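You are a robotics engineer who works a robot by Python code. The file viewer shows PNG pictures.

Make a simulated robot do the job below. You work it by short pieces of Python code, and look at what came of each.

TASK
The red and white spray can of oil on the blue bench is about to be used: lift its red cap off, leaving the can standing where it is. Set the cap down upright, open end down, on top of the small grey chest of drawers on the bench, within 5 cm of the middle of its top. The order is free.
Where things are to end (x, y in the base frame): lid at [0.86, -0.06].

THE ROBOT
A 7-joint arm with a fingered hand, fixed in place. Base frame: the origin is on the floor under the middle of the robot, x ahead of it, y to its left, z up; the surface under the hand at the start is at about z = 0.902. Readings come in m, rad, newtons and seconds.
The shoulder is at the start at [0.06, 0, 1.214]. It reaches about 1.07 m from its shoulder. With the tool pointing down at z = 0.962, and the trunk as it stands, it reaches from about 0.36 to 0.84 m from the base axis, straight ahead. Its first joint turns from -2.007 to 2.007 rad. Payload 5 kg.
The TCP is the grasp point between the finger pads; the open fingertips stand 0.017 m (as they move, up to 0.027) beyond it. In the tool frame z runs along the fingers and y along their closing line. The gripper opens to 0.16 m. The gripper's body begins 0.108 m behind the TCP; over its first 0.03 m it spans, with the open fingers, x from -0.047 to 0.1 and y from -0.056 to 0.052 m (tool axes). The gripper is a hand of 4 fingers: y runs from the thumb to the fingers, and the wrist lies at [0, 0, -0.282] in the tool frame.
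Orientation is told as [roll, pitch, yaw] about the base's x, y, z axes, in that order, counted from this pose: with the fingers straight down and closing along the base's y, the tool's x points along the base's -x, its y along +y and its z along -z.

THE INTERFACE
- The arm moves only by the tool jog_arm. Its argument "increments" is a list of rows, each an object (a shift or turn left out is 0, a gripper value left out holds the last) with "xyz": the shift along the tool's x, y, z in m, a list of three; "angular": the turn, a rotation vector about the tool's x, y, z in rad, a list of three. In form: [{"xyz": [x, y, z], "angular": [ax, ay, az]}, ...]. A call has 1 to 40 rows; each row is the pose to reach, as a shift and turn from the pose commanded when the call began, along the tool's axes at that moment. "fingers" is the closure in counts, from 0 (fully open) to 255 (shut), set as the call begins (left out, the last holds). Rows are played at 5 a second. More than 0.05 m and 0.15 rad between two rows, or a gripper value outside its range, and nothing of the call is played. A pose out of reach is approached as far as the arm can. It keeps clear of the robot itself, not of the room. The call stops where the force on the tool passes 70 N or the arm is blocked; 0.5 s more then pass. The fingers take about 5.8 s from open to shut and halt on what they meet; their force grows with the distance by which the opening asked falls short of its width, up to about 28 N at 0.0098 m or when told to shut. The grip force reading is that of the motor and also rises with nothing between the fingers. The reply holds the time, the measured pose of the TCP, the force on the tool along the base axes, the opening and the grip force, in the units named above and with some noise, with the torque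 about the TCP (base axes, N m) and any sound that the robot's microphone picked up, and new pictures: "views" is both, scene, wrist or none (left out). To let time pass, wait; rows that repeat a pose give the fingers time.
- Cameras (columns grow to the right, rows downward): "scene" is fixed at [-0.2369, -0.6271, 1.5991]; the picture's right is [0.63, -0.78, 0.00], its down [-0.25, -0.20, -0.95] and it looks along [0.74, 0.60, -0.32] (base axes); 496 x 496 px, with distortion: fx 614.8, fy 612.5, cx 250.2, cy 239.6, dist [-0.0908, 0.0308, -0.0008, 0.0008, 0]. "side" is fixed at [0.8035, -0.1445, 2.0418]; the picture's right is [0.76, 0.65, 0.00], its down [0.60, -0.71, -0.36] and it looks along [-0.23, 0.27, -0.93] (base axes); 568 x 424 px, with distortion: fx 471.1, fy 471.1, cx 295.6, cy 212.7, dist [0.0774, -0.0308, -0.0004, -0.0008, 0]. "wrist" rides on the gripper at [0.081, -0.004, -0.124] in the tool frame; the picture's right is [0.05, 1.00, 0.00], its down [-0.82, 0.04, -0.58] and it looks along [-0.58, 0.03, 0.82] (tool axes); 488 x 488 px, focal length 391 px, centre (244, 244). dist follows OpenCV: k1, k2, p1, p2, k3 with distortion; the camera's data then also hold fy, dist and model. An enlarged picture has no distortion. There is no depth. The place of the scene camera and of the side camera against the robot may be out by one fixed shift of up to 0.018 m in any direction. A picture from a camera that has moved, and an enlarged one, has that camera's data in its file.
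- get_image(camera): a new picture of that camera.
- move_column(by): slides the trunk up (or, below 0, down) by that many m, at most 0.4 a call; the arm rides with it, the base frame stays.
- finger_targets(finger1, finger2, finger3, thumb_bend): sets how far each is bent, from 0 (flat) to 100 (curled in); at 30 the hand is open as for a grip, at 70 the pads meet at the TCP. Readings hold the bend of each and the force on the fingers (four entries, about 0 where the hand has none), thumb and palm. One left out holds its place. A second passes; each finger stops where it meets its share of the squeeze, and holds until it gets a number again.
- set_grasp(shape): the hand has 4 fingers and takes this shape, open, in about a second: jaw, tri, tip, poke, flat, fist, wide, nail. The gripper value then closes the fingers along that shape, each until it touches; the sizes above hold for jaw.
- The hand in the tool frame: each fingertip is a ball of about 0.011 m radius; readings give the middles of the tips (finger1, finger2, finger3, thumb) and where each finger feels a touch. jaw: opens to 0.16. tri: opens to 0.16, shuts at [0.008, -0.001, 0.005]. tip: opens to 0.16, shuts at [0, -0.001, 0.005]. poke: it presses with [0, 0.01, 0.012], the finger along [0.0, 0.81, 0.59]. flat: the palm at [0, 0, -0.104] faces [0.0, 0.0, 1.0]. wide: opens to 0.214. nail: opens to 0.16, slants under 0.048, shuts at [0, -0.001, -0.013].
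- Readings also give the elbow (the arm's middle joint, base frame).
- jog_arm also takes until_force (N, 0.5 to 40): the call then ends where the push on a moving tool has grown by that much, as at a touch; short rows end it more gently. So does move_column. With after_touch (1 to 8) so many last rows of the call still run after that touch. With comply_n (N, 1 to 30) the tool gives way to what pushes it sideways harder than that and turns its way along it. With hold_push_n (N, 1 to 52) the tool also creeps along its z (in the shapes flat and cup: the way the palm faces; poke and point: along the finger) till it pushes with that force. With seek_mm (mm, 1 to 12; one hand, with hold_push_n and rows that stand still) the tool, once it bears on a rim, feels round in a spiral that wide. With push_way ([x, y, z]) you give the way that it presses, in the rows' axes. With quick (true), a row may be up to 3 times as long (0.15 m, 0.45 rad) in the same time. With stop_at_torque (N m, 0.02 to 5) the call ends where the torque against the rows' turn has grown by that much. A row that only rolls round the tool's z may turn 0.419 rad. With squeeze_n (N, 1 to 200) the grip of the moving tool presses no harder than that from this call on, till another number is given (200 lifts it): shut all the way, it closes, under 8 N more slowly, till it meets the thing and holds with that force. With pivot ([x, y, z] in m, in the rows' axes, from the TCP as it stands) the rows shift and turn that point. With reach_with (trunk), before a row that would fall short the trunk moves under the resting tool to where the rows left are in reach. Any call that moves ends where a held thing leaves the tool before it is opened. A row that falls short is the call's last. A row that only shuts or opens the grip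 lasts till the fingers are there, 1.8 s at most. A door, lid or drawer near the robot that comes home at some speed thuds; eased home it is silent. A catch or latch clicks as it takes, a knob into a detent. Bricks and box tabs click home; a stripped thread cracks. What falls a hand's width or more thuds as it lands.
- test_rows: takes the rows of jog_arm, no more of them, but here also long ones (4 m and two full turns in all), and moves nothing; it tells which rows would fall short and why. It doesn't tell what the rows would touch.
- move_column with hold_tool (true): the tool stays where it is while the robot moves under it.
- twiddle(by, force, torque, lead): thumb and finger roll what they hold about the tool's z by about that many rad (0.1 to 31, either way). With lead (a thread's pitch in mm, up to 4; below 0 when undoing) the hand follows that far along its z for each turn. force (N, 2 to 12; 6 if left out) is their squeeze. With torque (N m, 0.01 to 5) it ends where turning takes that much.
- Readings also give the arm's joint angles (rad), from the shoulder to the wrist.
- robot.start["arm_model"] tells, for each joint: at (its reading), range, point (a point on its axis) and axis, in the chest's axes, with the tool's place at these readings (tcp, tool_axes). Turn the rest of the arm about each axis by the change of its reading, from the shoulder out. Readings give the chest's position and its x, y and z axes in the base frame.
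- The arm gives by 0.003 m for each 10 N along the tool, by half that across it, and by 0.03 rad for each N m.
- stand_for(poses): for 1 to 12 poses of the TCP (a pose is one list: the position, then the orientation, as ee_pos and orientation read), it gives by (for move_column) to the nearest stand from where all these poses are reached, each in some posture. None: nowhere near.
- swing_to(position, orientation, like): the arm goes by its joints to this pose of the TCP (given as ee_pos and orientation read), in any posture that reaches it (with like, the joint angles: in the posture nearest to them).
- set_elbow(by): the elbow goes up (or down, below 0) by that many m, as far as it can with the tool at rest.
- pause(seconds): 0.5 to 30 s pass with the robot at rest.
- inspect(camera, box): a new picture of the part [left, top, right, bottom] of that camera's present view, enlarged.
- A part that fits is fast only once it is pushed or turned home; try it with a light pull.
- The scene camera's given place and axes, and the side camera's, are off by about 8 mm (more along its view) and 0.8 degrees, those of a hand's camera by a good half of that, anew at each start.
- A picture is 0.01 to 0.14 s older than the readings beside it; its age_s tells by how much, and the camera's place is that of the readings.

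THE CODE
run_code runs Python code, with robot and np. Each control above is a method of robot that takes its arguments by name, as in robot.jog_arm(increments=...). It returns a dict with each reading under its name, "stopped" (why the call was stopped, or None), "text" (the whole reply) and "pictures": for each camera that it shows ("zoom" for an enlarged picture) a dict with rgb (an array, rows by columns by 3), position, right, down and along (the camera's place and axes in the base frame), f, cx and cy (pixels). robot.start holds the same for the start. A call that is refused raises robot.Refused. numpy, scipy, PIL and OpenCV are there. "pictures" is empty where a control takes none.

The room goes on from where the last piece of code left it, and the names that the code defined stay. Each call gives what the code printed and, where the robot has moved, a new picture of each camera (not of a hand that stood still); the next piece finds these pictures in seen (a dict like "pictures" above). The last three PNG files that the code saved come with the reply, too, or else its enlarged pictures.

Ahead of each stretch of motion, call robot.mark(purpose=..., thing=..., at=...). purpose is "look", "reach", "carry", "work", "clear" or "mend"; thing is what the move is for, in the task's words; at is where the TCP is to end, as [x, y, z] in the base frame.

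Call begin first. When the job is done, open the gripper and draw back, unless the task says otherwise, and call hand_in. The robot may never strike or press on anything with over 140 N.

Request:
begin()

```text
The code runs in /workdir/runs/start0.
time_s: 0.0
ee_pos: [0.4107, 0.2088, 1.4271]
orientation: [0.0, 0.0, 0.0]
ft_force: [0.5, 0.0, -0.4]
ft_torque: [0.02, 0.02, -0.03]
opening: 0.1601
finger_force: 0.2
shape: jaw
bend: [30.0, 30.0, 30.0, 30.0]
finger forces: [0.0, 0.1, 0.1, 0.0, 0.0, 0.0]
fingertips: [[0.0299, 0.09, 0.0073], [-0.0009, 0.0896, 0.007], [-0.0301, 0.0898, 0.0074], [-0.0004, -0.092, 0.004]]
joint angles: [-0.414, -0.03, 0.119, 1.426, -0.754, 2.169, -1.794]
elbow: [0.0809, 0.0174, 1.6013]
trunk travel left (down, up): [-0.823, 0.167]
chest position: [0.001, 0.0004, 1.2152]
chest axes: [[1.0, 0.0, 0.0], [0.0, 1.0, -0.0001], [0.0, 0.0001, 1.0]]
at 0 s; pictures: scene, wrist, side
```

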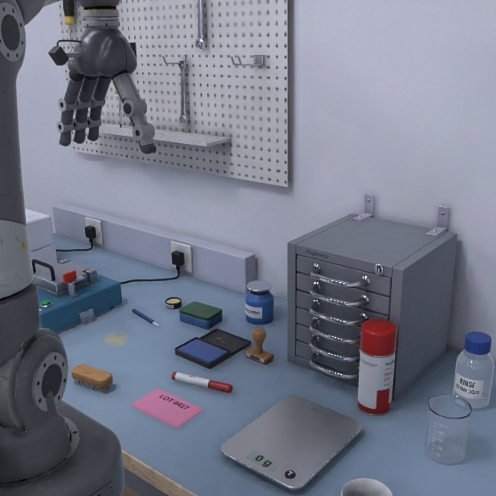

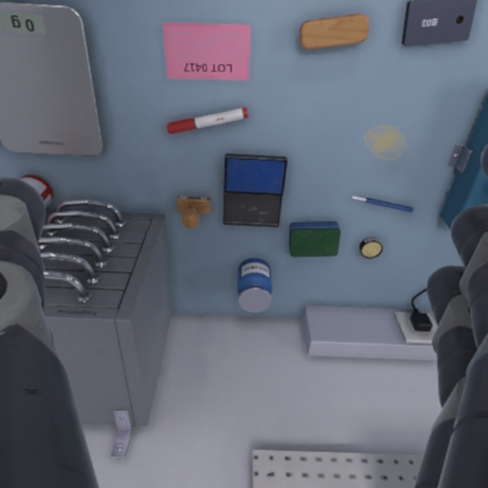

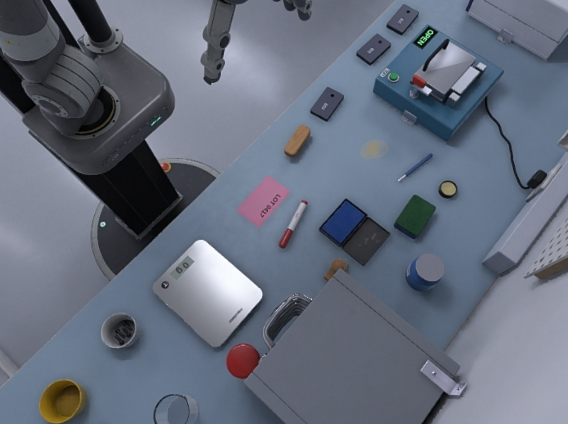

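```python
print(robot.start.keys())
print(robot.start['arm_model'])
from PIL import Image
import cv2
Z={}
for nm,cam,box in [('a','scene',[320,295,450,425]),('b','side',[200,315,300,415]),('c','scene',[270,180,490,420])]:
    r=robot.inspect(camera=cam,box=box)
    p=r['pictures']['zoom']; Z[nm]=p
    print({k:v for k,v in p.items() if k!='rgb'},p['rgb'].shape)
    Image.fromarray(p['rgb']).save(nm+'.png')
for k,p in robot.start['pictures'].items(): print(k,{k:v for k,v in p.items() if k!='rgb'})
```

```text
dict_keys(['stopped', 'text', 'time_s', 'ee_pos', 'orientation', 'ft_force', 'ft_torque', 'opening', 'finger_force', 'shape', 'bend', 'finger forces', 'fingertips', 'joint angles', 'elbow', 'trunk travel left (down, up)', 'chest position', 'chest axes', 'pictures', 'arm_model'])
{'at': [-0.41399, -0.02985, 0.11938, 1.42663, -0.75451, 2.16997, -1.7949], 'range': [[-1.95477, 1.95477], [-0.31416, 2.70526], [-2.56563, 2.56563], [0.03491, 2.56563], [-2.86234, 2.86234], [-2.86234, 2.86234], [-3.00197, 3.00197]], 'point': [[0.06, -0.0001, -0.0999], [0.06, -0.0002, 0.0001], [0.0568, -0.0016, 0.1161], [0.0834, 0.0152, 0.388], [0.1841, 0.0749, 0.4487], [0.4108, 0.2089, 0.4949], [0.4108, 0.209, 0.4249]], 'axis': [[0.0, 0.0001, -1.0], [-0.4022, 0.9156, 0.0001], [-0.0274, -0.0121, 0.9996], [-0.5084, 0.8611, -0.0035], [0.8478, 0.5012, 0.1731], [0.1927, 0.8445, -0.4997], [0.0001, 0.0005, -1.0]], 'slides': [False, False, False, False, False, False, False], 'tcp': [0.4108, 0.2091, 0.2132], 'tool_axes': [[-1.0, 0.0003, -0.0001], [0.0003, 1.0, 0.0005], [0.0001, 0.0005, -1.0]]}
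{'position': array([-0.2369, -0.6271,  1.5991]), 'right': array([ 0.6293, -0.7772,  0.    ]), 'down': array([-0.2523, -0.2043, -0.9458]), 'along': array([ 0.7351,  0.5952, -0.3246]), 'f': 2280.1, 'cx': -258.5, 'cy': -206.8, 'age_s': 0.113} (496, 496, 3)
{'position': array([ 0.8035, -0.1445,  2.0418]), 'right': array([0.763 , 0.6464, 0.    ]), 'down': array([ 0.603 , -0.7118, -0.3601]), 'along': array([-0.2328,  0.2748, -0.9329]), 'f': 2020.4, 'cx': 478.1, 'cy': -436.0, 'age_s': 0.086} (421, 568, 3)
{'position': array([-0.2369, -0.6271,  1.5991]), 'right': array([ 0.6293, -0.7772,  0.    ]), 'down': array([-0.2523, -0.2043, -0.9458]), 'along': array([ 0.7351,  0.5952, -0.3246]), 'f': 1242.3, 'cx': -19.3, 'cy': 122.1, 'age_s': 0.113} (496, 496, 3)
scene {'position': array([-0.2369, -0.6271,  1.5991]), 'right': array([ 0.6293, -0.7772,  0.    ]), 'down': array([-0.2523, -0.2043, -0.9458]), 'along': array([ 0.7351,  0.5952, -0.3246]), 'f': 614.8, 'cx': 250.2, 'cy': 239.6, 'fy': 612.5, 'dist': array([-0.0908,  0.0308, -0.0008,  0.0008,  0.    ]), 'model': 'radial', 'age_s': 0.113}
wrist {'position': array([0.329 , 0.2042, 1.5509]), 'right': array([-5.170e-02,  9.987e-01, -5.000e-04]), 'down': array([0.8151, 0.0425, 0.5778]), 'along': array([ 0.5772,  0.0295, -0.8161]), 'f': 390.8, 'cx': 244.0, 'cy': 244.0, 'age_s': 0.018}
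side {'position': array([ 0.8035, -0.1445,  2.0418]), 'right': array([0.763 , 0.6464, 0.    ]), 'down': array([ 0.603 , -0.7118, -0.3601]), 'along': array([-0.2328,  0.2748, -0.9329]), 'f': 471.1, 'cx': 295.6, 'cy': 212.7, 'fy': 471.1, 'dist': array([ 0.0774, -0.0308, -0.0004, -0.0008,  0.    ]), 'model': 'radial', 'age_s': 0.086}
at 0 s; pictures: a.png, b.png, c.png
```

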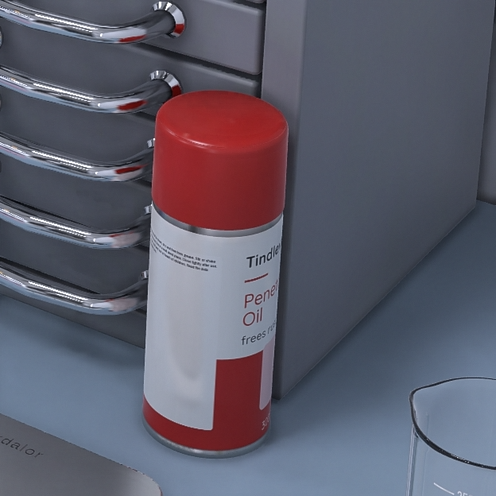

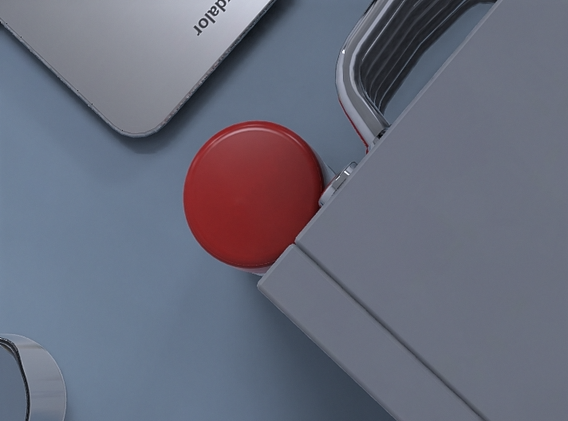

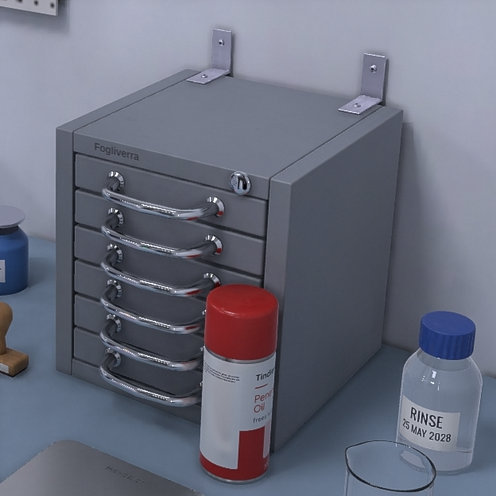

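```python
def ray(p,u,v):
    if 'dist' in p:
        K=np.array([[p['f'],0,p['cx']],[0,p.get('fy',p['f']),p['cy']],[0,0,1]])
        x,y=cv2.undistortPoints(np.array([[[u,v]]],float),K,np.array(p['dist']))[0,0]
    else:
        x,y=(u-p['cx'])/p['f'],(v-p['cy'])/p['f']
    d=np.array(p['along'])+x*np.array(p['right'])+y*np.array(p['down'])
    return np.array(p['position']),d/np.linalg.norm(d)
def onz(p,u,v,z):
    o,d=ray(p,u,v); return o+d*(z-o[2])/d[2]
def tri(*rs):
    A=np.zeros((3,3));b=np.zeros(3)
    for o,d in rs:
        M=np.eye(3)-np.outer(d,d);A+=M;b+=M@o
    x=np.linalg.solve(A,b)
    return x,[float(np.linalg.norm(np.cross(x-o,d))) for o,d in rs]
def proj(p,X):
    q=np.array(X)-p['position'];x=q@p['right']/(q@p['along']);y=q@p['down']/(q@p['along'])
    if 'dist' in p:
        k1,k2,p1,p2,k3=p['dist'];r2=x*x+y*y;s=1+k1*r2+k2*r2*r2
        x,y=x*s+2*p1*x*y+p2*(r2+2*x*x),y*s+p1*(r2+2*y*y)+2*p2*x*y
    return np.array([p['cx']+p['f']*x,p['cy']+p.get('fy',p['f'])*y])
np.set_printoptions(precision=4,suppress=True)
S=robot.start['pictures']
print('cap top',tri(ray(Z['a'],222,115),ray(Z['b'],253,198)))
print('foot front',onz(Z['a'],203,458,0.902), 'foot L/R',onz(Z['a'],143,420,.902),onz(Z['a'],269,428,.902))
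print('chest FR top',tri(ray(Z['c'],291,184),ray(Z['b'],257,286)))
print('chest FL top',tri(ray(Z['c'],56,128),ray(S['side'],340,269),ray(S['wrist'],132,319)))
print('chest BL top',tri(ray(Z['c'],189,69),ray(S['side'],459,366),ray(S['wrist'],149,425)))
print('chest FR foot',onz(Z['a'],279,402,.902),'BR',onz(Z['a'],477,207,.902),'FL',onz(Z['c'],56,369,.902),onz(S['wrist'],166,214,.902))
print(tri(ray(Z['c'],56,369),ray(S['wrist'],166,214)))
for nm,cam,box in [('d','wrist',[0,140,180,320]),('e','scene',[30,0,190,160]),('f','side',[130,220,480,424])]:
    r=robot.inspect(camera=cam,box=box)
    p=r['pictures']['zoom']; Z[nm]=p
    Image.fromarray(p['rgb']).save(nm+'.png')
```

```text
cap top (array([ 0.6895, -0.1703,  1.0876]), [0.007754401186032089, 0.007754401186032236])
foot front [ 0.6791 -0.1878  0.902 ] foot L/R [ 0.6891 -0.1475  0.902 ] [ 0.7241 -0.202   0.902 ]
chest FR top (array([ 0.7257, -0.1914,  1.1911]), [0.007262597252716501, 0.007262597252716425])
chest FL top (array([0.7287, 0.0702, 1.1819]), [0.010957288061248084, 0.00695991272192591, 0.006046181682659714])
chest BL top (array([0.9897, 0.0687, 1.1827]), [0.012728849298710473, 0.007578619436096417, 0.006725590460546732])
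chest FR foot [ 0.7488 -0.1954  0.902 ] BR [ 1.0166 -0.1953  0.902 ] FL [0.7465 0.0631 0.902 ] [0.7249 0.0736 0.902 ]
(array([0.738 , 0.0669, 0.8977]), [0.010125700066829746, 0.010125700066829542])
at 0 s; pictures: d.png, e.png, f.png
```

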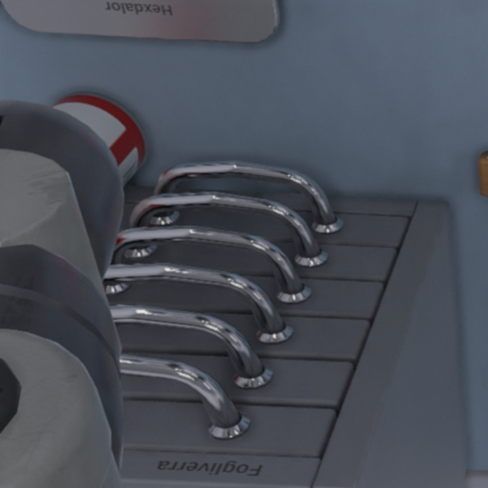

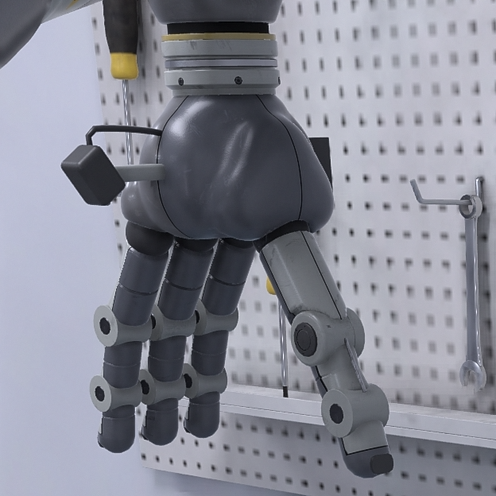

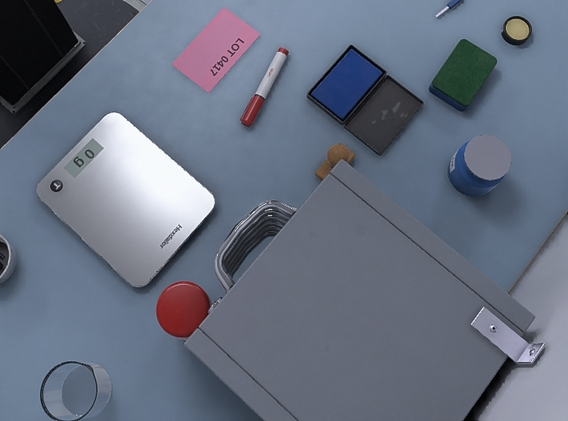

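```python
def zoom(nm,cam,box,save=True,scale=2):
    r=robot.inspect(camera=cam,box=box)
    p=r['pictures']['zoom']; p['cam']=cam; Z[nm]=p
    if save:
        im=Image.fromarray(p['rgb']); im=im.resize((im.width*scale,im.height*scale),Image.LANCZOS); im.save(nm+'.png')
    return p
zoom('g','scene',[120,270,300,450]);zoom('h','side',[225,140,475,327]);zoom('i','wrist',[150,10,430,330])
print([Z[k]['rgb'].shape for k in 'ghi'])
```

```text
[(496, 496, 3), (421, 568, 3), (488, 488, 3)]
at 0 s; pictures: g.png, h.png, i.png
```

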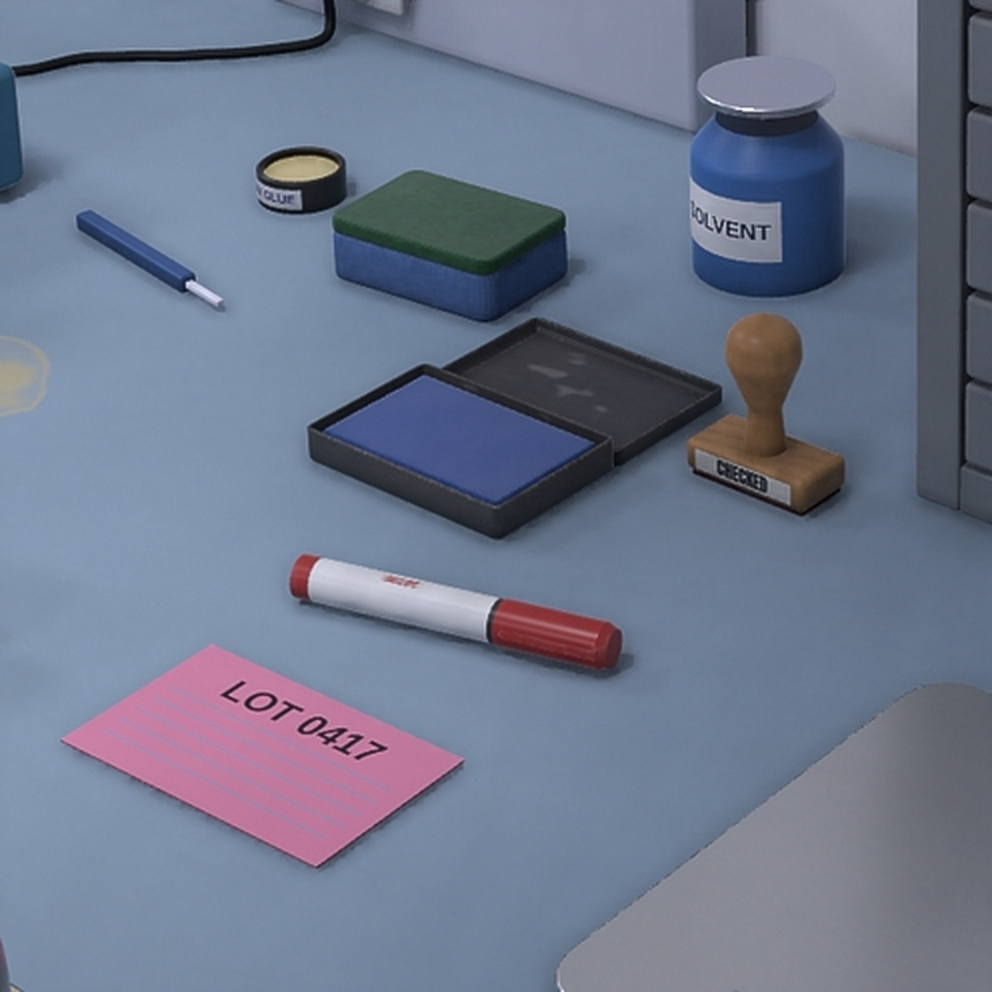

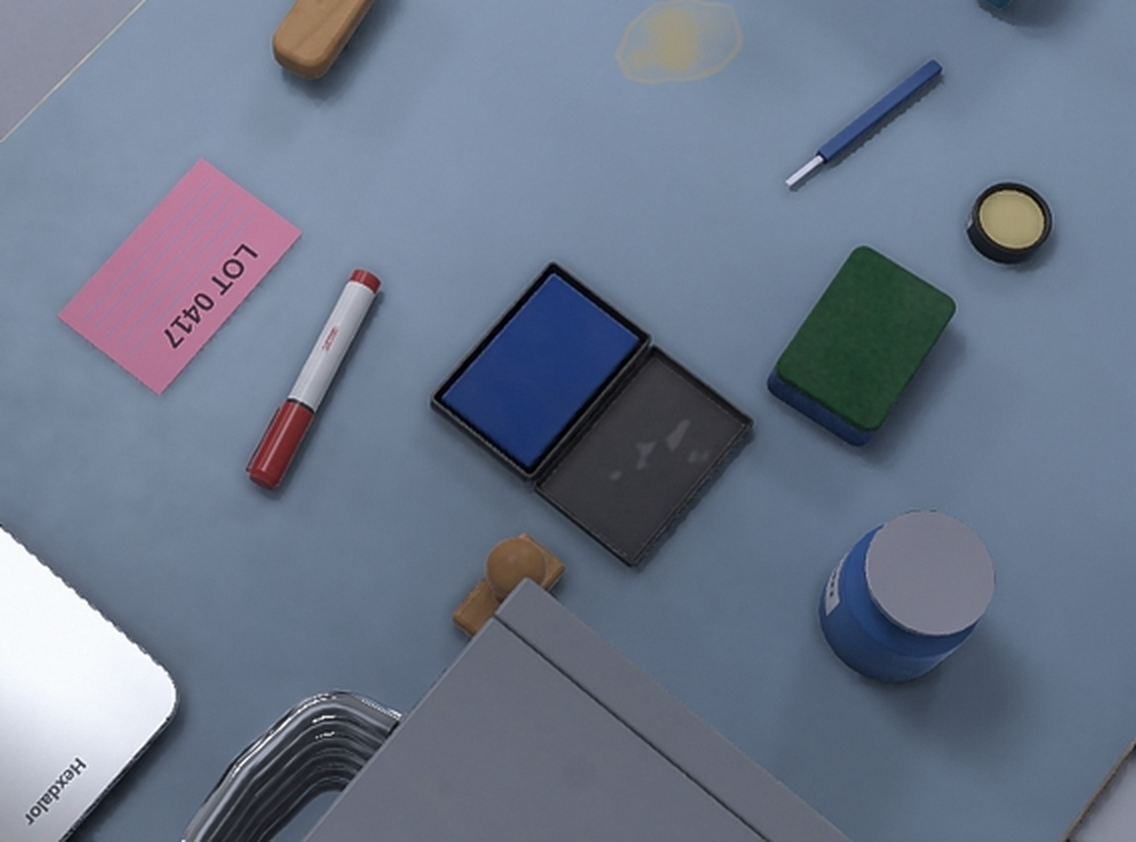

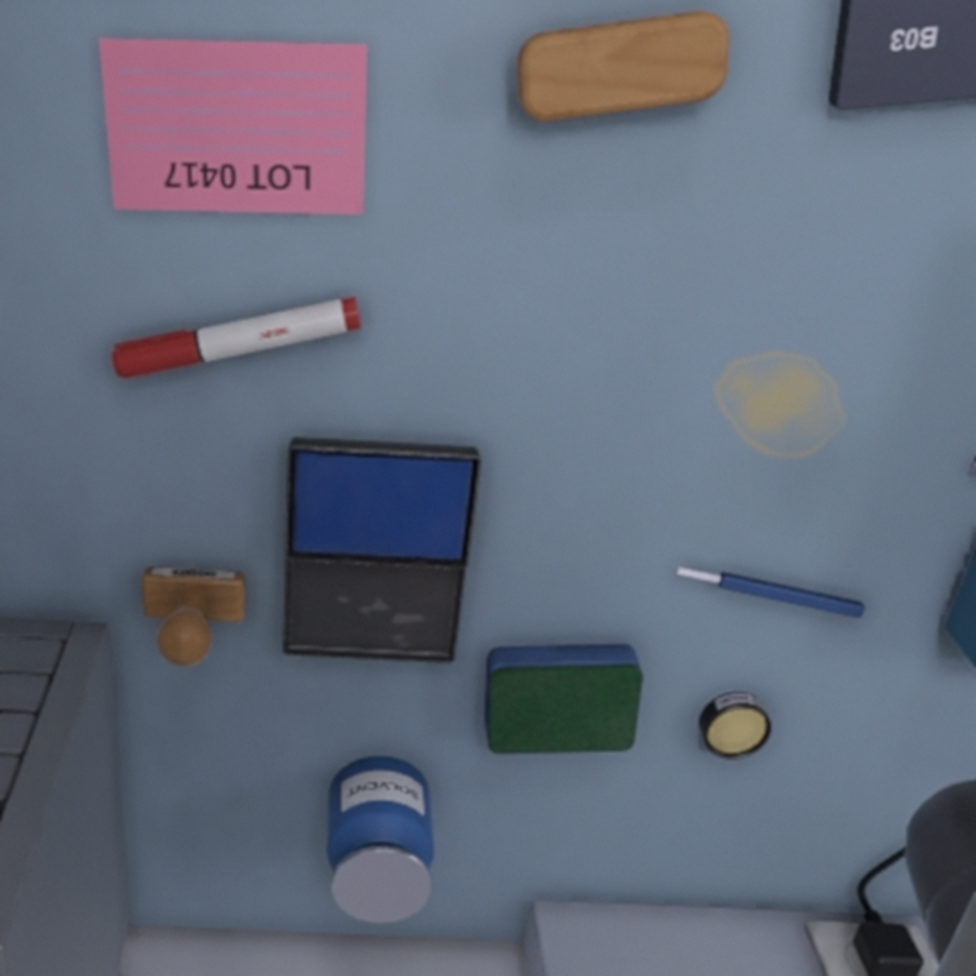

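```python
zoom('j','side',[180,0,330,112]);zoom('k','scene',[50,70,170,190]);zoom('l','scene',[275,185,475,385])
r=robot.start
from scipy.spatial.transform import Rotation as Rot
R0=np.diag([-1.,1,-1])
def Rof(o): return Rot.from_euler('xyz',o).as_matrix()@R0
tips=np.array(r['ee_pos'])+np.array(r['fingertips'])@Rof(r['orientation']).T
print(tips)
for k in 'jk': print([2*proj(Z[k],t) for t in tips])
```

```text
[[0.3808 0.2988 1.4198]
 [0.4116 0.2984 1.4201]
 [0.4408 0.2986 1.4197]
 [0.4111 0.1168 1.4231]]
[array([712.5077,  45.8214]), array([816.3075, 115.9688]), array([918.227 , 184.3984]), array([240.5357, 631.2403])]
[array([ 98.4734, 575.8622]), array([219.9581, 556.2805]), array([329.2672, 541.2478]), array([775.1839, 636.9544])]
at 0 s; pictures: j.png, k.png, l.png
```

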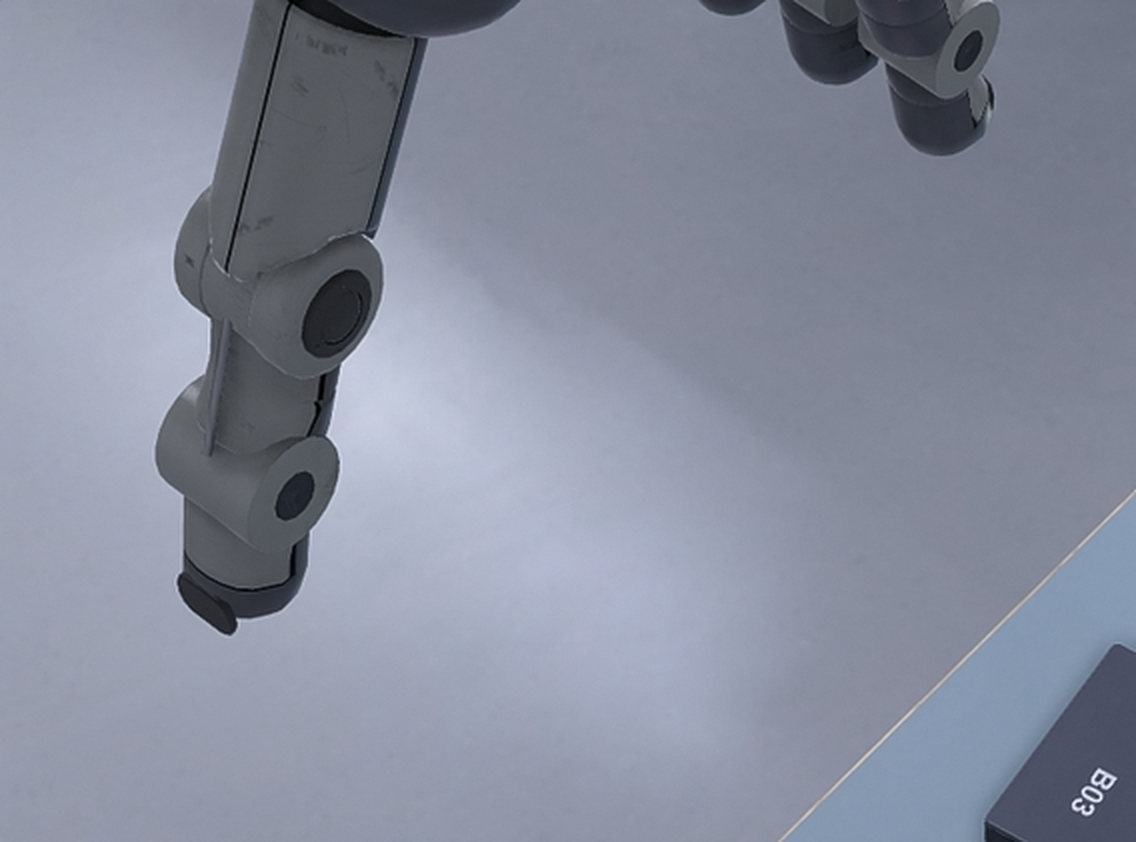

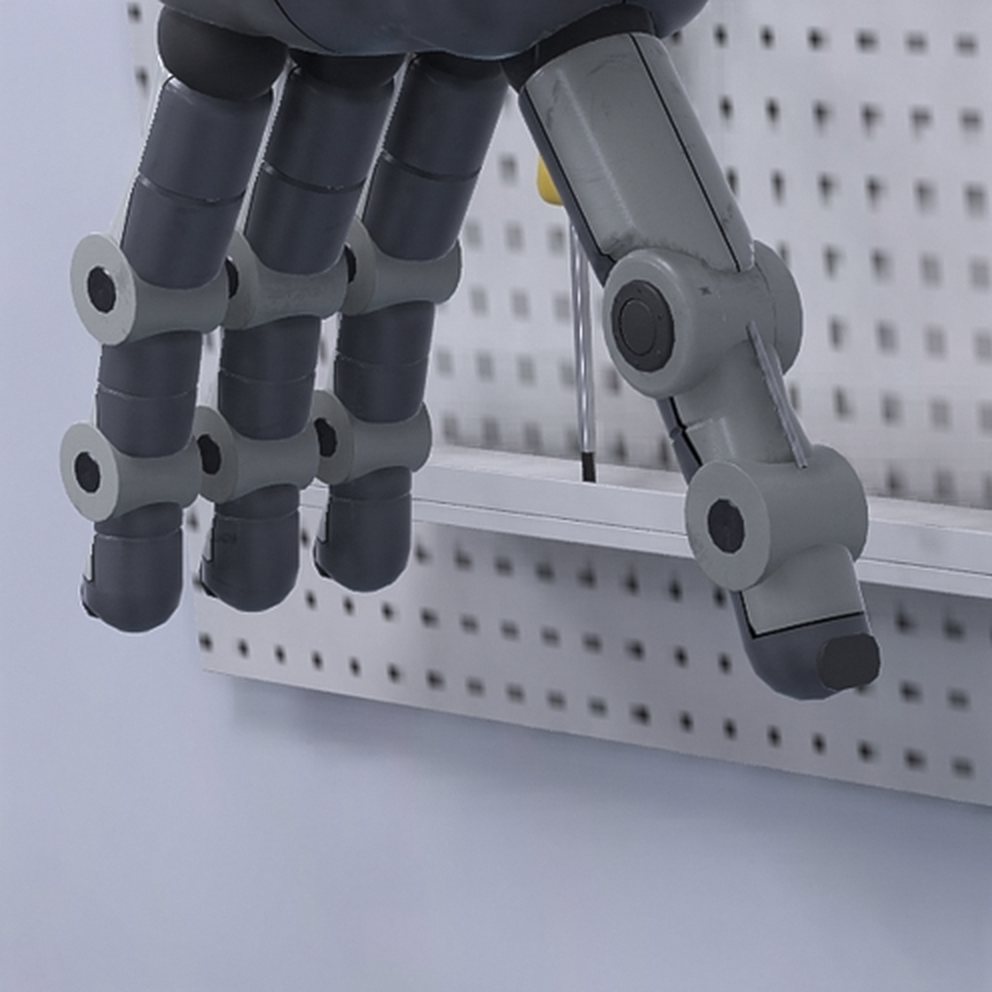

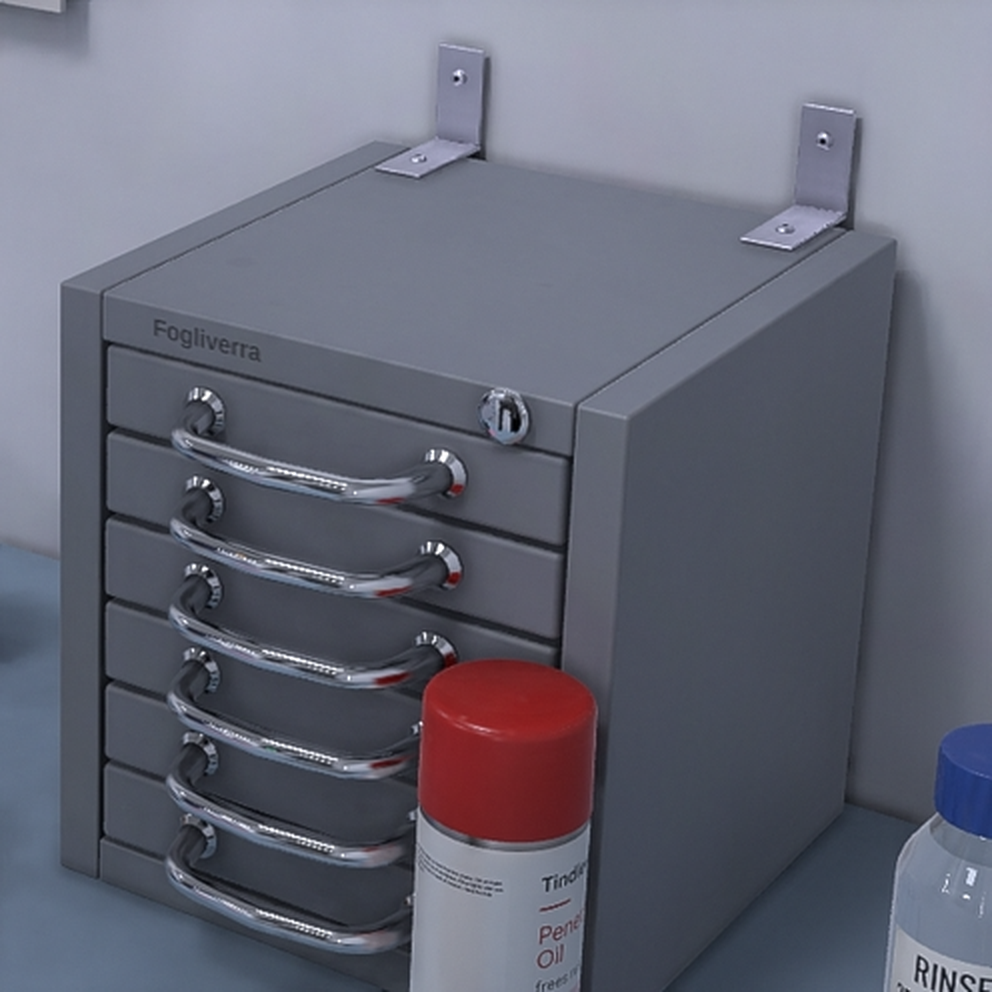

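```python
from scipy.optimize import least_squares
for k,c in zip('abcdef',['scene','side','scene','wrist','scene','side']): Z[k]['cam']=c
for k in S: S[k]['cam']=k; Z['S'+k]=S[k]
def h2(k,u,v): return (k,u/2,v/2)
obs={
'c1':[h2('g',62,740),h2('h',201,157),h2('i',367,44)],
'c2':[h2('g',212,644),h2('h',302,233),h2('i',363,214)],
'c3':[h2('g',464,760),h2('h',160,395),h2('i',114,209)],
'c4':[h2('g',316,866),h2('h',58,317),h2('i',100,38)],
'glue':[h2('g',301,165),h2('h',1012,218),h2('i',736,730)],
'solv':[h2('g',766,83),h2('h',930,572),h2('i',381,884)],
'pick':[h2('g',222,303),h2('h',788,184),h2('i',678,571)],
'stamp':[h2('g',764,350),h2('h',516,567),h2('i',184,638)],
'lid1':[h2('g',537,319),h2('h',752,421),h2('i',453,659)],
'lid2':[h2('g',721,387),h2('h',632,565),h2('i',285,653)],
'FLt':[h2('l',61,284),h2('h',527,578),('Swrist',132,319)],
'FLb':[h2('l',61,864),h2('i',107,624)],
'BLt':[h2('l',375,141),('f',535,319),('Swrist',149,425)],
'FRt':[h2('l',629,418),('b',257,286)],
'FRb':[('a',279,402)],
'BRt':[h2('l',896,239)],
'BRb':[h2('l',845,803)],
'cap':[('a',222,115),('b',252,199)],
'scr':[h2('l',419,158),('f',494,327)],
't0':[h2('k',133,586)],'t1':[h2('k',252,567),h2('j',833,36)],'t2':[h2('k',365,548),h2('j',941,108)],'t3':[h2('k',806,643),h2('j',244,560)],
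}
known={f't{i}':tips[i] for i in range(4)}
cams=['scene','side','wrist']
def corr(p,cp):
    i=cams.index(p['cam']); v=cp[6*i:6*i+6]
    M=np.array([p['right'],p['down'],p['along']]).T
    M2=M@Rot.from_rotvec(v[3:]).as_matrix()
    q=dict(p); q['position']=np.array(p['position'])+M@v[:3]+(cp[18:21] if i<2 else 0)
    q['right'],q['down'],q['along']=M2.T
    return q
def solve():
    names=list(obs)
    x0=[np.zeros(21)]
    for n in names:
        if n in known: x0.append(known[n])
        elif len(obs[n])>1: x0.append(tri(*[ray(Z[k],u,v) for k,u,v in obs[n]])[0])
        else: k,u,v=obs[n][0]; x0.append(onz(Z[k],u,v,.902 if n[-1]=='b' else 1.185))
    def res(x):
        cp=x[:21];P=dict(zip(names,x[21:].reshape(-1,3)));r=[]
        C={k:corr(Z[k],cp) for k in {o[0] for n in names for o in obs[n]}}
        for n in names:
            for k,u,v in obs[n]: r+=list((proj(C[k],P[n])-[u,v])/(1.5 if n[0]=='t' or n=='cap' else 0.8))
            if n in known: r+=list((P[n]-known[n])/0.001)
        for i in range(3):
            s=1 if i<2 else .55
            r+=list(cp[6*i:6*i+3]/(0.006*s))+list(cp[6*i+3:6*i+6]/(0.01*s))
        r+=list(cp[18:21]/0.009)
        for n in ['c1','c2','c3','c4','FLb','FRb','BRb']: r+=[(P[n][2]-.902)/.004,(P[n][2]-P['c1'][2])/.0007]
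        for a in ['FL','FR','BR']: r+=list((P[a+'t'][:2]-P[a+'b'][:2])/.0005)
        for a in ['BLt','FRt','BRt']: r.append((P[a][2]-P['FLt'][2])/.0005)
        return np.array(r)
    s=least_squares(res,np.concatenate(x0),loss='soft_l1')
    print('cost',s.cost,len(s.fun),np.abs(s.fun).max())
    return s.x[:21],dict(zip(names,s.x[21:].reshape(-1,3)))
cp,P=solve();print(cp.reshape(-1,3))
for n in P: print(n,P[n])
A=corr(Z['a'],cp);B=corr(Z['b'],cp)
l,r_=onz(A,143,420,.903),onz(A,269,428,.903);print(l,r_,(l+r_)/2,np.linalg.norm(l-r_))
L=corr(Z['l'],cp)
def onx(p,u,v,x):
    o,d=ray(p,u,v); return o+d*(x-o[0])/d[0]
for u,v in [(443,474),(437,566),(433,655),(206,410),(505,416)]: print('handle root',onx(L,u/2,v/2,P['FRt'][0]))
for u,v in [(336,75),(345,45),(372,140),(378,0),(350,110)]: print('handle',onz(B,u,v,1.14))
```

```text
cost 19.1877164783401 164 2.2296069176766573
[[-0.0019 -0.0024 -0.0041]
 [ 0.0016 -0.0081  0.0172]
 [ 0.0019  0.007   0.0068]
 [ 0.0005 -0.0037 -0.0048]
 [-0.0038  0.0011  0.0014]
 [-0.0018  0.0005  0.0006]
 [-0.     -0.0023 -0.008 ]]
c1 [0.3995 0.2132 0.9023]
c2 [0.4757 0.2158 0.9025]
c3 [0.4798 0.0888 0.9023]
c4 [0.4038 0.0864 0.9023]
glue [0.7802 0.48   0.9173]
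solv [0.8594 0.2497 0.9926]
pick [0.6703 0.4202 0.9051]
stamp [0.699  0.1251 0.9623]
lid1 [0.7403 0.289  0.9084]
lid2 [0.74   0.1815 0.9093]
FLt [0.7274 0.0689 1.1797]
FLb [0.7276 0.0688 0.9024]
BLt [0.9867 0.068  1.1798]
FRt [ 0.7262 -0.1899  1.18  ]
FRb [ 0.7261 -0.1899  0.9018]
BRt [ 0.9911 -0.1881  1.1794]
BRb [ 0.9912 -0.1883  0.9026]
cap [ 0.6891 -0.1686  1.0769]
scr [0.9585 0.0298 1.1855]
t0 [0.3808 0.2989 1.4201]
t1 [0.4112 0.2986 1.4202]
t2 [0.4415 0.2987 1.42  ]
t3 [0.4107 0.1166 1.4217]
[ 0.667  -0.1427  0.903 ] [ 0.7    -0.1973  0.903 ] [ 0.6835 -0.17    0.903 ] 0.06378544463489473
handle root [ 0.7262 -0.115   1.1395]
handle root [ 0.7262 -0.1142  1.1002]
handle root [ 0.7262 -0.1142  1.0615]
handle root [ 0.7262 -0.0054  1.1406]
handle root [ 0.7262 -0.1401  1.1697]
handle [ 0.6901 -0.1073  1.14  ]
handle [ 0.6846 -0.0955  1.14  ]
handle [ 0.7197 -0.1174  1.14  ]
handle [ 0.6827 -0.0719  1.14  ]
handle [ 0.7044 -0.1143  1.14  ]
at 0 s; pictures: none, as the robot has not moved
```

```python
def overlay(p,c,r,zs,name,scale=2,pts=()):
    im=cv2.resize(np.ascontiguousarray(p['rgb']),None,fx=scale,fy=scale,interpolation=cv2.INTER_CUBIC)
    for z in zs:
        for a in np.linspace(0,2*np.pi,60):
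            u=proj(p,[c[0]+r*np.cos(a),c[1]+r*np.sin(a),z])*scale
            cv2.circle(im,(int(round(u[0])),int(round(u[1]))),1,(0,255,0),-1)
    for t in pts:
        u=proj(p,t)*scale; cv2.circle(im,(int(round(u[0])),int(round(u[1]))),3,(255,255,0),-1)
    Image.fromarray(im).save(name)
can=np.array([0.6865,-0.169])
overlay(A,can,.0325,[.903,1.026,1.076],'oa.png');overlay(B,can,.0325,[1.026,1.074],'ob.png')
def Rg(yaw,tilt): return Rot.from_euler('xyz',[0,-np.radians(tilt),np.radians(yaw)]).as_matrix()@R0
def ori(R): return Rot.from_matrix(R@R0).as_euler('xyz')
def rows_from(p0,Ra,poses):
    return [{'xyz':(Ra.T@(np.array(p)-p0)).tolist(),'angular':Rot.from_matrix(Ra.T@R).as_rotvec().tolist()} for p,R in poses]
p0=np.array(robot.start['ee_pos']);Rs=Rof(robot.start['orientation'])
for tilt in (25,35,45):
    R=Rg(28,tilt);g=np.array([*can,1.06])
    poses=[(g-0.1*R[:,2],R),(g,R),(g+[0,0,.07],R),(g+[-.02,0,.19],R),(np.array([.86,-.06,1.25]),R),(np.array([.86,-.06,1.21]),R)]
    print(tilt,R[:,2],robot.test_rows(increments=rows_from(p0,Rs,poses))['text'])
    print(robot.stand_for(poses=[list(p)+list(ori(R)) for p,R in poses])['text'])
```

```text
25 [ 0.3731  0.1984 -0.9063] every row is in reach
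fingertips at the last pose, as now bent (base frame): [[0.796, 0.009, 1.191], [0.82, 0.021, 1.204], [0.844, 0.034, 1.217], [0.905, -0.14, 1.207]]
by: 0.1
35 [ 0.5064  0.2693 -0.8192] every row is in reach
fingertips at the last pose, as now bent (base frame): [[0.8, 0.01, 1.187], [0.821, 0.022, 1.205], [0.843, 0.033, 1.222], [0.905, -0.14, 1.207]]
by: 0.1
45 [ 0.6243  0.332  -0.7071] would fall short: row 1, 2, 3, 4, 5, 6 (row 1: joint 2, 7 at its end (1 is at the shoulder); short by 0.071 m and 0.122 rad; another posture of the arm reaches the last pose; with reach_with the robot looks for a place from which the rows are in reach)
fingertips at the last pose, as now bent (base frame): [[0.803, 0.012, 1.184], [0.822, 0.022, 1.205], [0.841, 0.032, 1.227], [0.906, -0.14, 1.207]]
by: 0.1
at 0 s; pictures: scene, wrist, side, oa.png, ob.png
```

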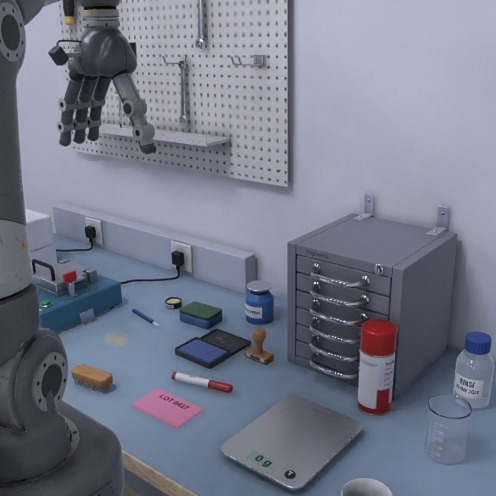

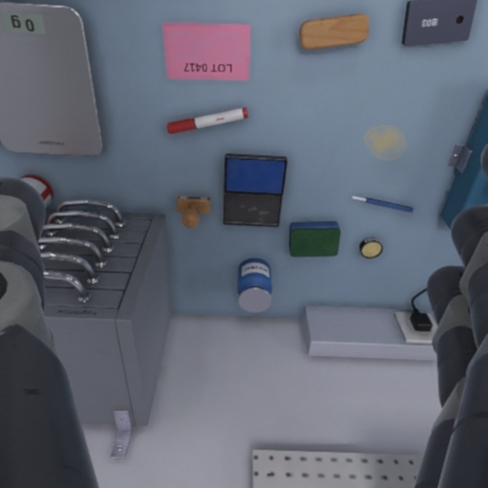

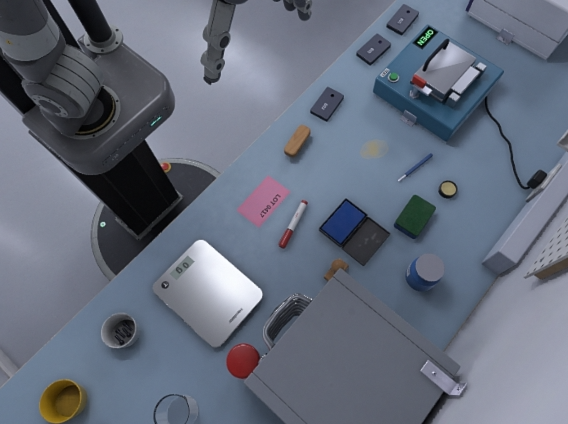

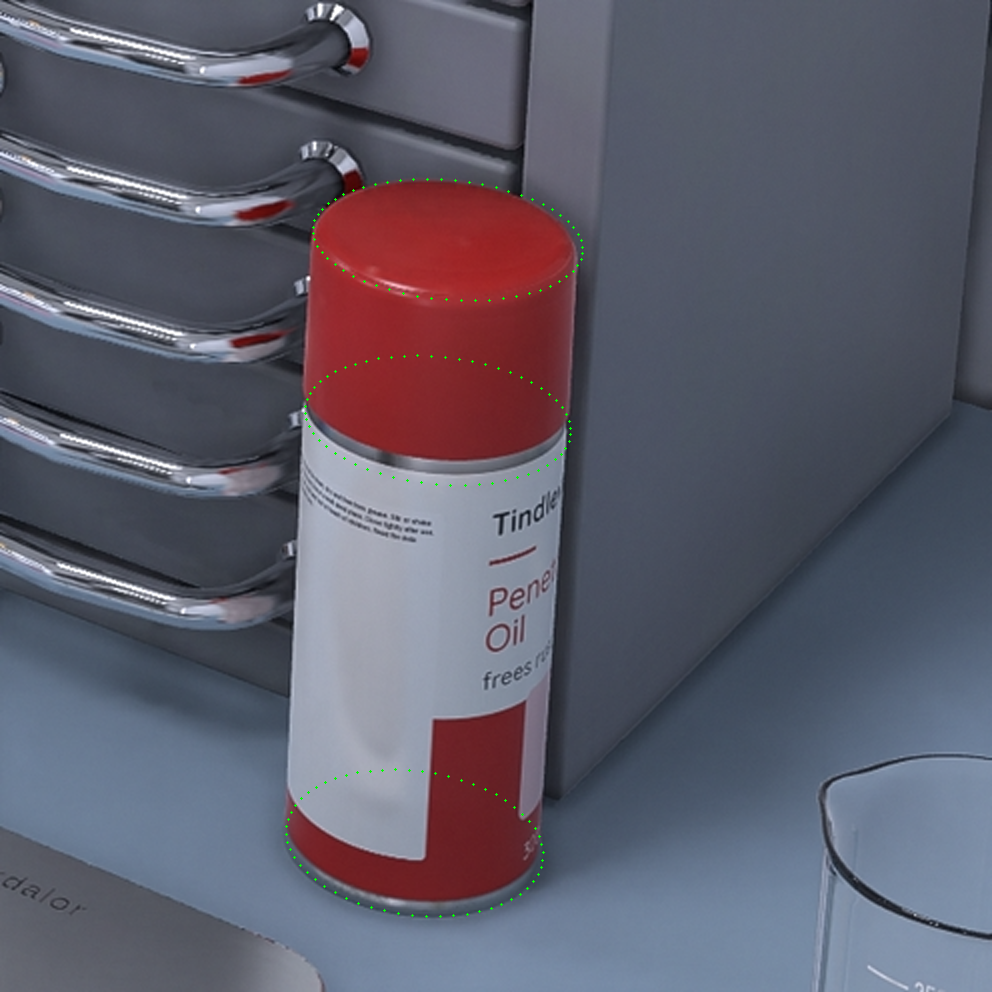

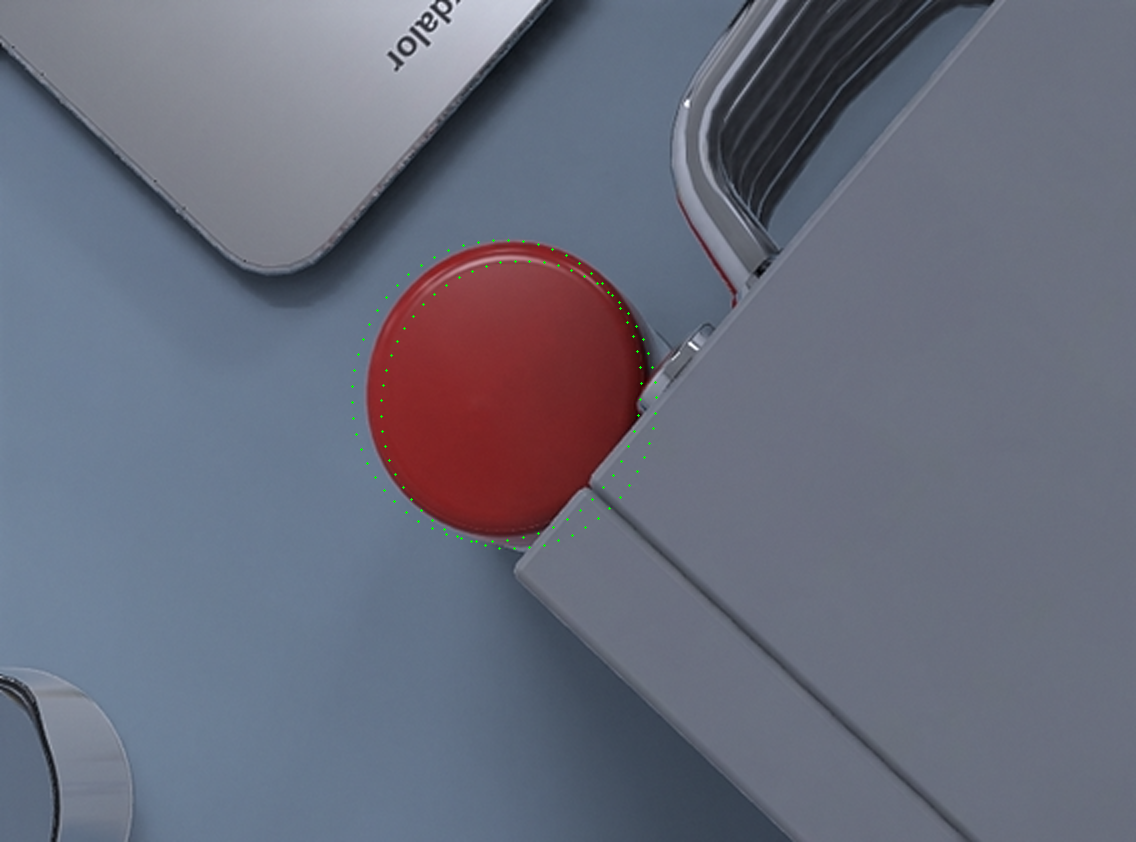

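```python
from scipy.spatial.transform import Slerp
can=np.array([0.6875,-0.1675])
RG=Rg(27,32)
def line(pa,Ra,pb,Rb,n):
    sl=Slerp([0,1],Rot.from_matrix([Ra,Rb]));out=[]
    for t in np.arange(1,n+1)/n:
        s=t*t*(3-2*t); out.append((pa+(pb-pa)*s,sl(s).as_matrix()))
    return out
cmd=[p0.copy(),Rs.copy()]
def go(poses,**kw):
    r=robot.jog_arm(increments=rows_from(cmd[0],cmd[1],poses),**kw)
    if r['stopped']: cmd[:]=[np.array(r['ee_pos']),Rof(r['orientation'])]
    else: cmd[:]=[np.array(poses[-1][0]),poses[-1][1]]
    print(r['text']); return r
g=np.array([*can,1.074])
pre=g-0.085*RG[:,2]
path=line(p0,Rs,pre,RG,20)
t=robot.test_rows(increments=rows_from(p0,Rs,path+[(g,RG),(g+[0,0,.06],RG),(g+[-.02,0,.19],RG),(np.array([.86,-.06,1.25]),RG),(np.array([.86,-.06,1.21]),RG)]))['text'];print(t)
if t.startswith('every row'):
    robot.mark(purpose='reach',thing='red cap of the spray can',at=pre.tolist())
    print(robot.set_grasp(shape='tri')['fingertips'])
    r=go(path,fingers=115)
```

```text
every row is in reach
fingertips at the last pose, as now bent (base frame): [[0.8, 0.011, 1.189], [0.823, 0.022, 1.204], [0.845, 0.034, 1.22], [0.904, -0.141, 1.207]]
[[0.0299, 0.09, 0.0073], [-0.0009, 0.0896, 0.007], [-0.0298, 0.1224, -0.0123], [-0.0007, -0.0927, 0.0035]]
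time_s: 5.8
ee_pos: [0.647, -0.1868, 1.1457]
orientation: [-0.003, -0.558, 0.475]
ft_force: [-0.1, 0.3, 0.4]
ft_torque: [-0.01, 0.0, 0.01]
opening: 0.0884
finger_force: 0.0
shape: tri
bend: [48.0, 48.0, 2.0, 48.0]
finger forces: [0.0, 0.1, 0.0, 0.0, 0.0, 0.1]
fingertips: [[0.0297, 0.0544, 0.0061], [-0.0003, 0.0546, 0.0064], [-0.0304, 0.1248, -0.0153], [0.0003, -0.0568, 0.0032]]
joint angles: [0.93, 0.386, 0.515, 1.798, 0.194, 0.82, -3.012]
elbow: [0.1819, -0.1315, 1.5597]
joints allow a turn about the tool's z of: [6.283, -0.873]
trunk travel left (down, up): [-0.823, 0.167]
chest position: [0.001, 0.0001, 1.2148]
chest axes: [[1.0, 0.0, 0.0], [0.0, 1.0, 0.0002], [0.0, -0.0002, 1.0]]
at 6 s; pictures: scene, wrist, side
```

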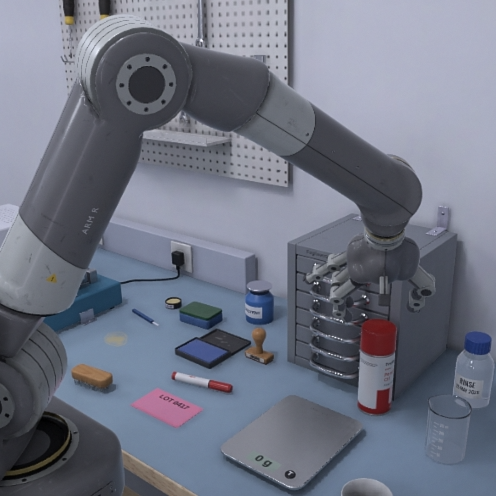

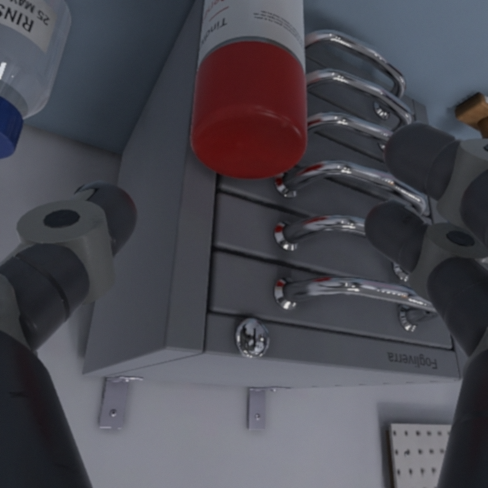

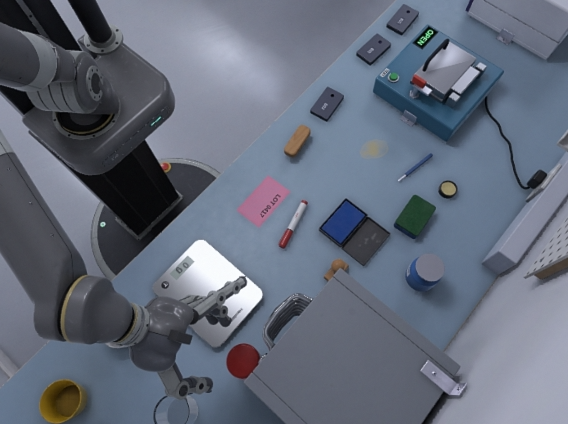

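```python
def tipsof(r): return np.array(r['ee_pos'])+np.array(r['fingertips'])@Rof(r['orientation']).T
T=tipsof(r);print(T)
W=dict(seen['wrist']);W['cam']='wrist';Z['w1']=W
overlay(corr(W,cp),can,.0325,[1.033,1.075],'ow.png',pts=list(T)+[P['FRt'],P['FLt'],P['BRt'],P['BRb'],[.7262,-.1145,1.14],[.7262,-.1145,1.1],[.7262,-.1145,1.0615]])
zoom('m','side',[150,260,320,420],save=False);zoom('n','scene',[295,235,455,395],save=False)
overlay(corr(Z['m'],cp),can,.0325,[1.074],'om.png',pts=T)
overlay(corr(Z['n'],cp),can,.0325,[1.033,1.075],'on.png',pts=T)
```

```text
[[ 0.6027 -0.1484  1.1247]
 [ 0.6254 -0.1366  1.1403]
 [ 0.6058 -0.0676  1.1745]
 [ 0.6742 -0.2367  1.143 ]]
at 6 s; pictures: ow.png, om.png, on.png
```

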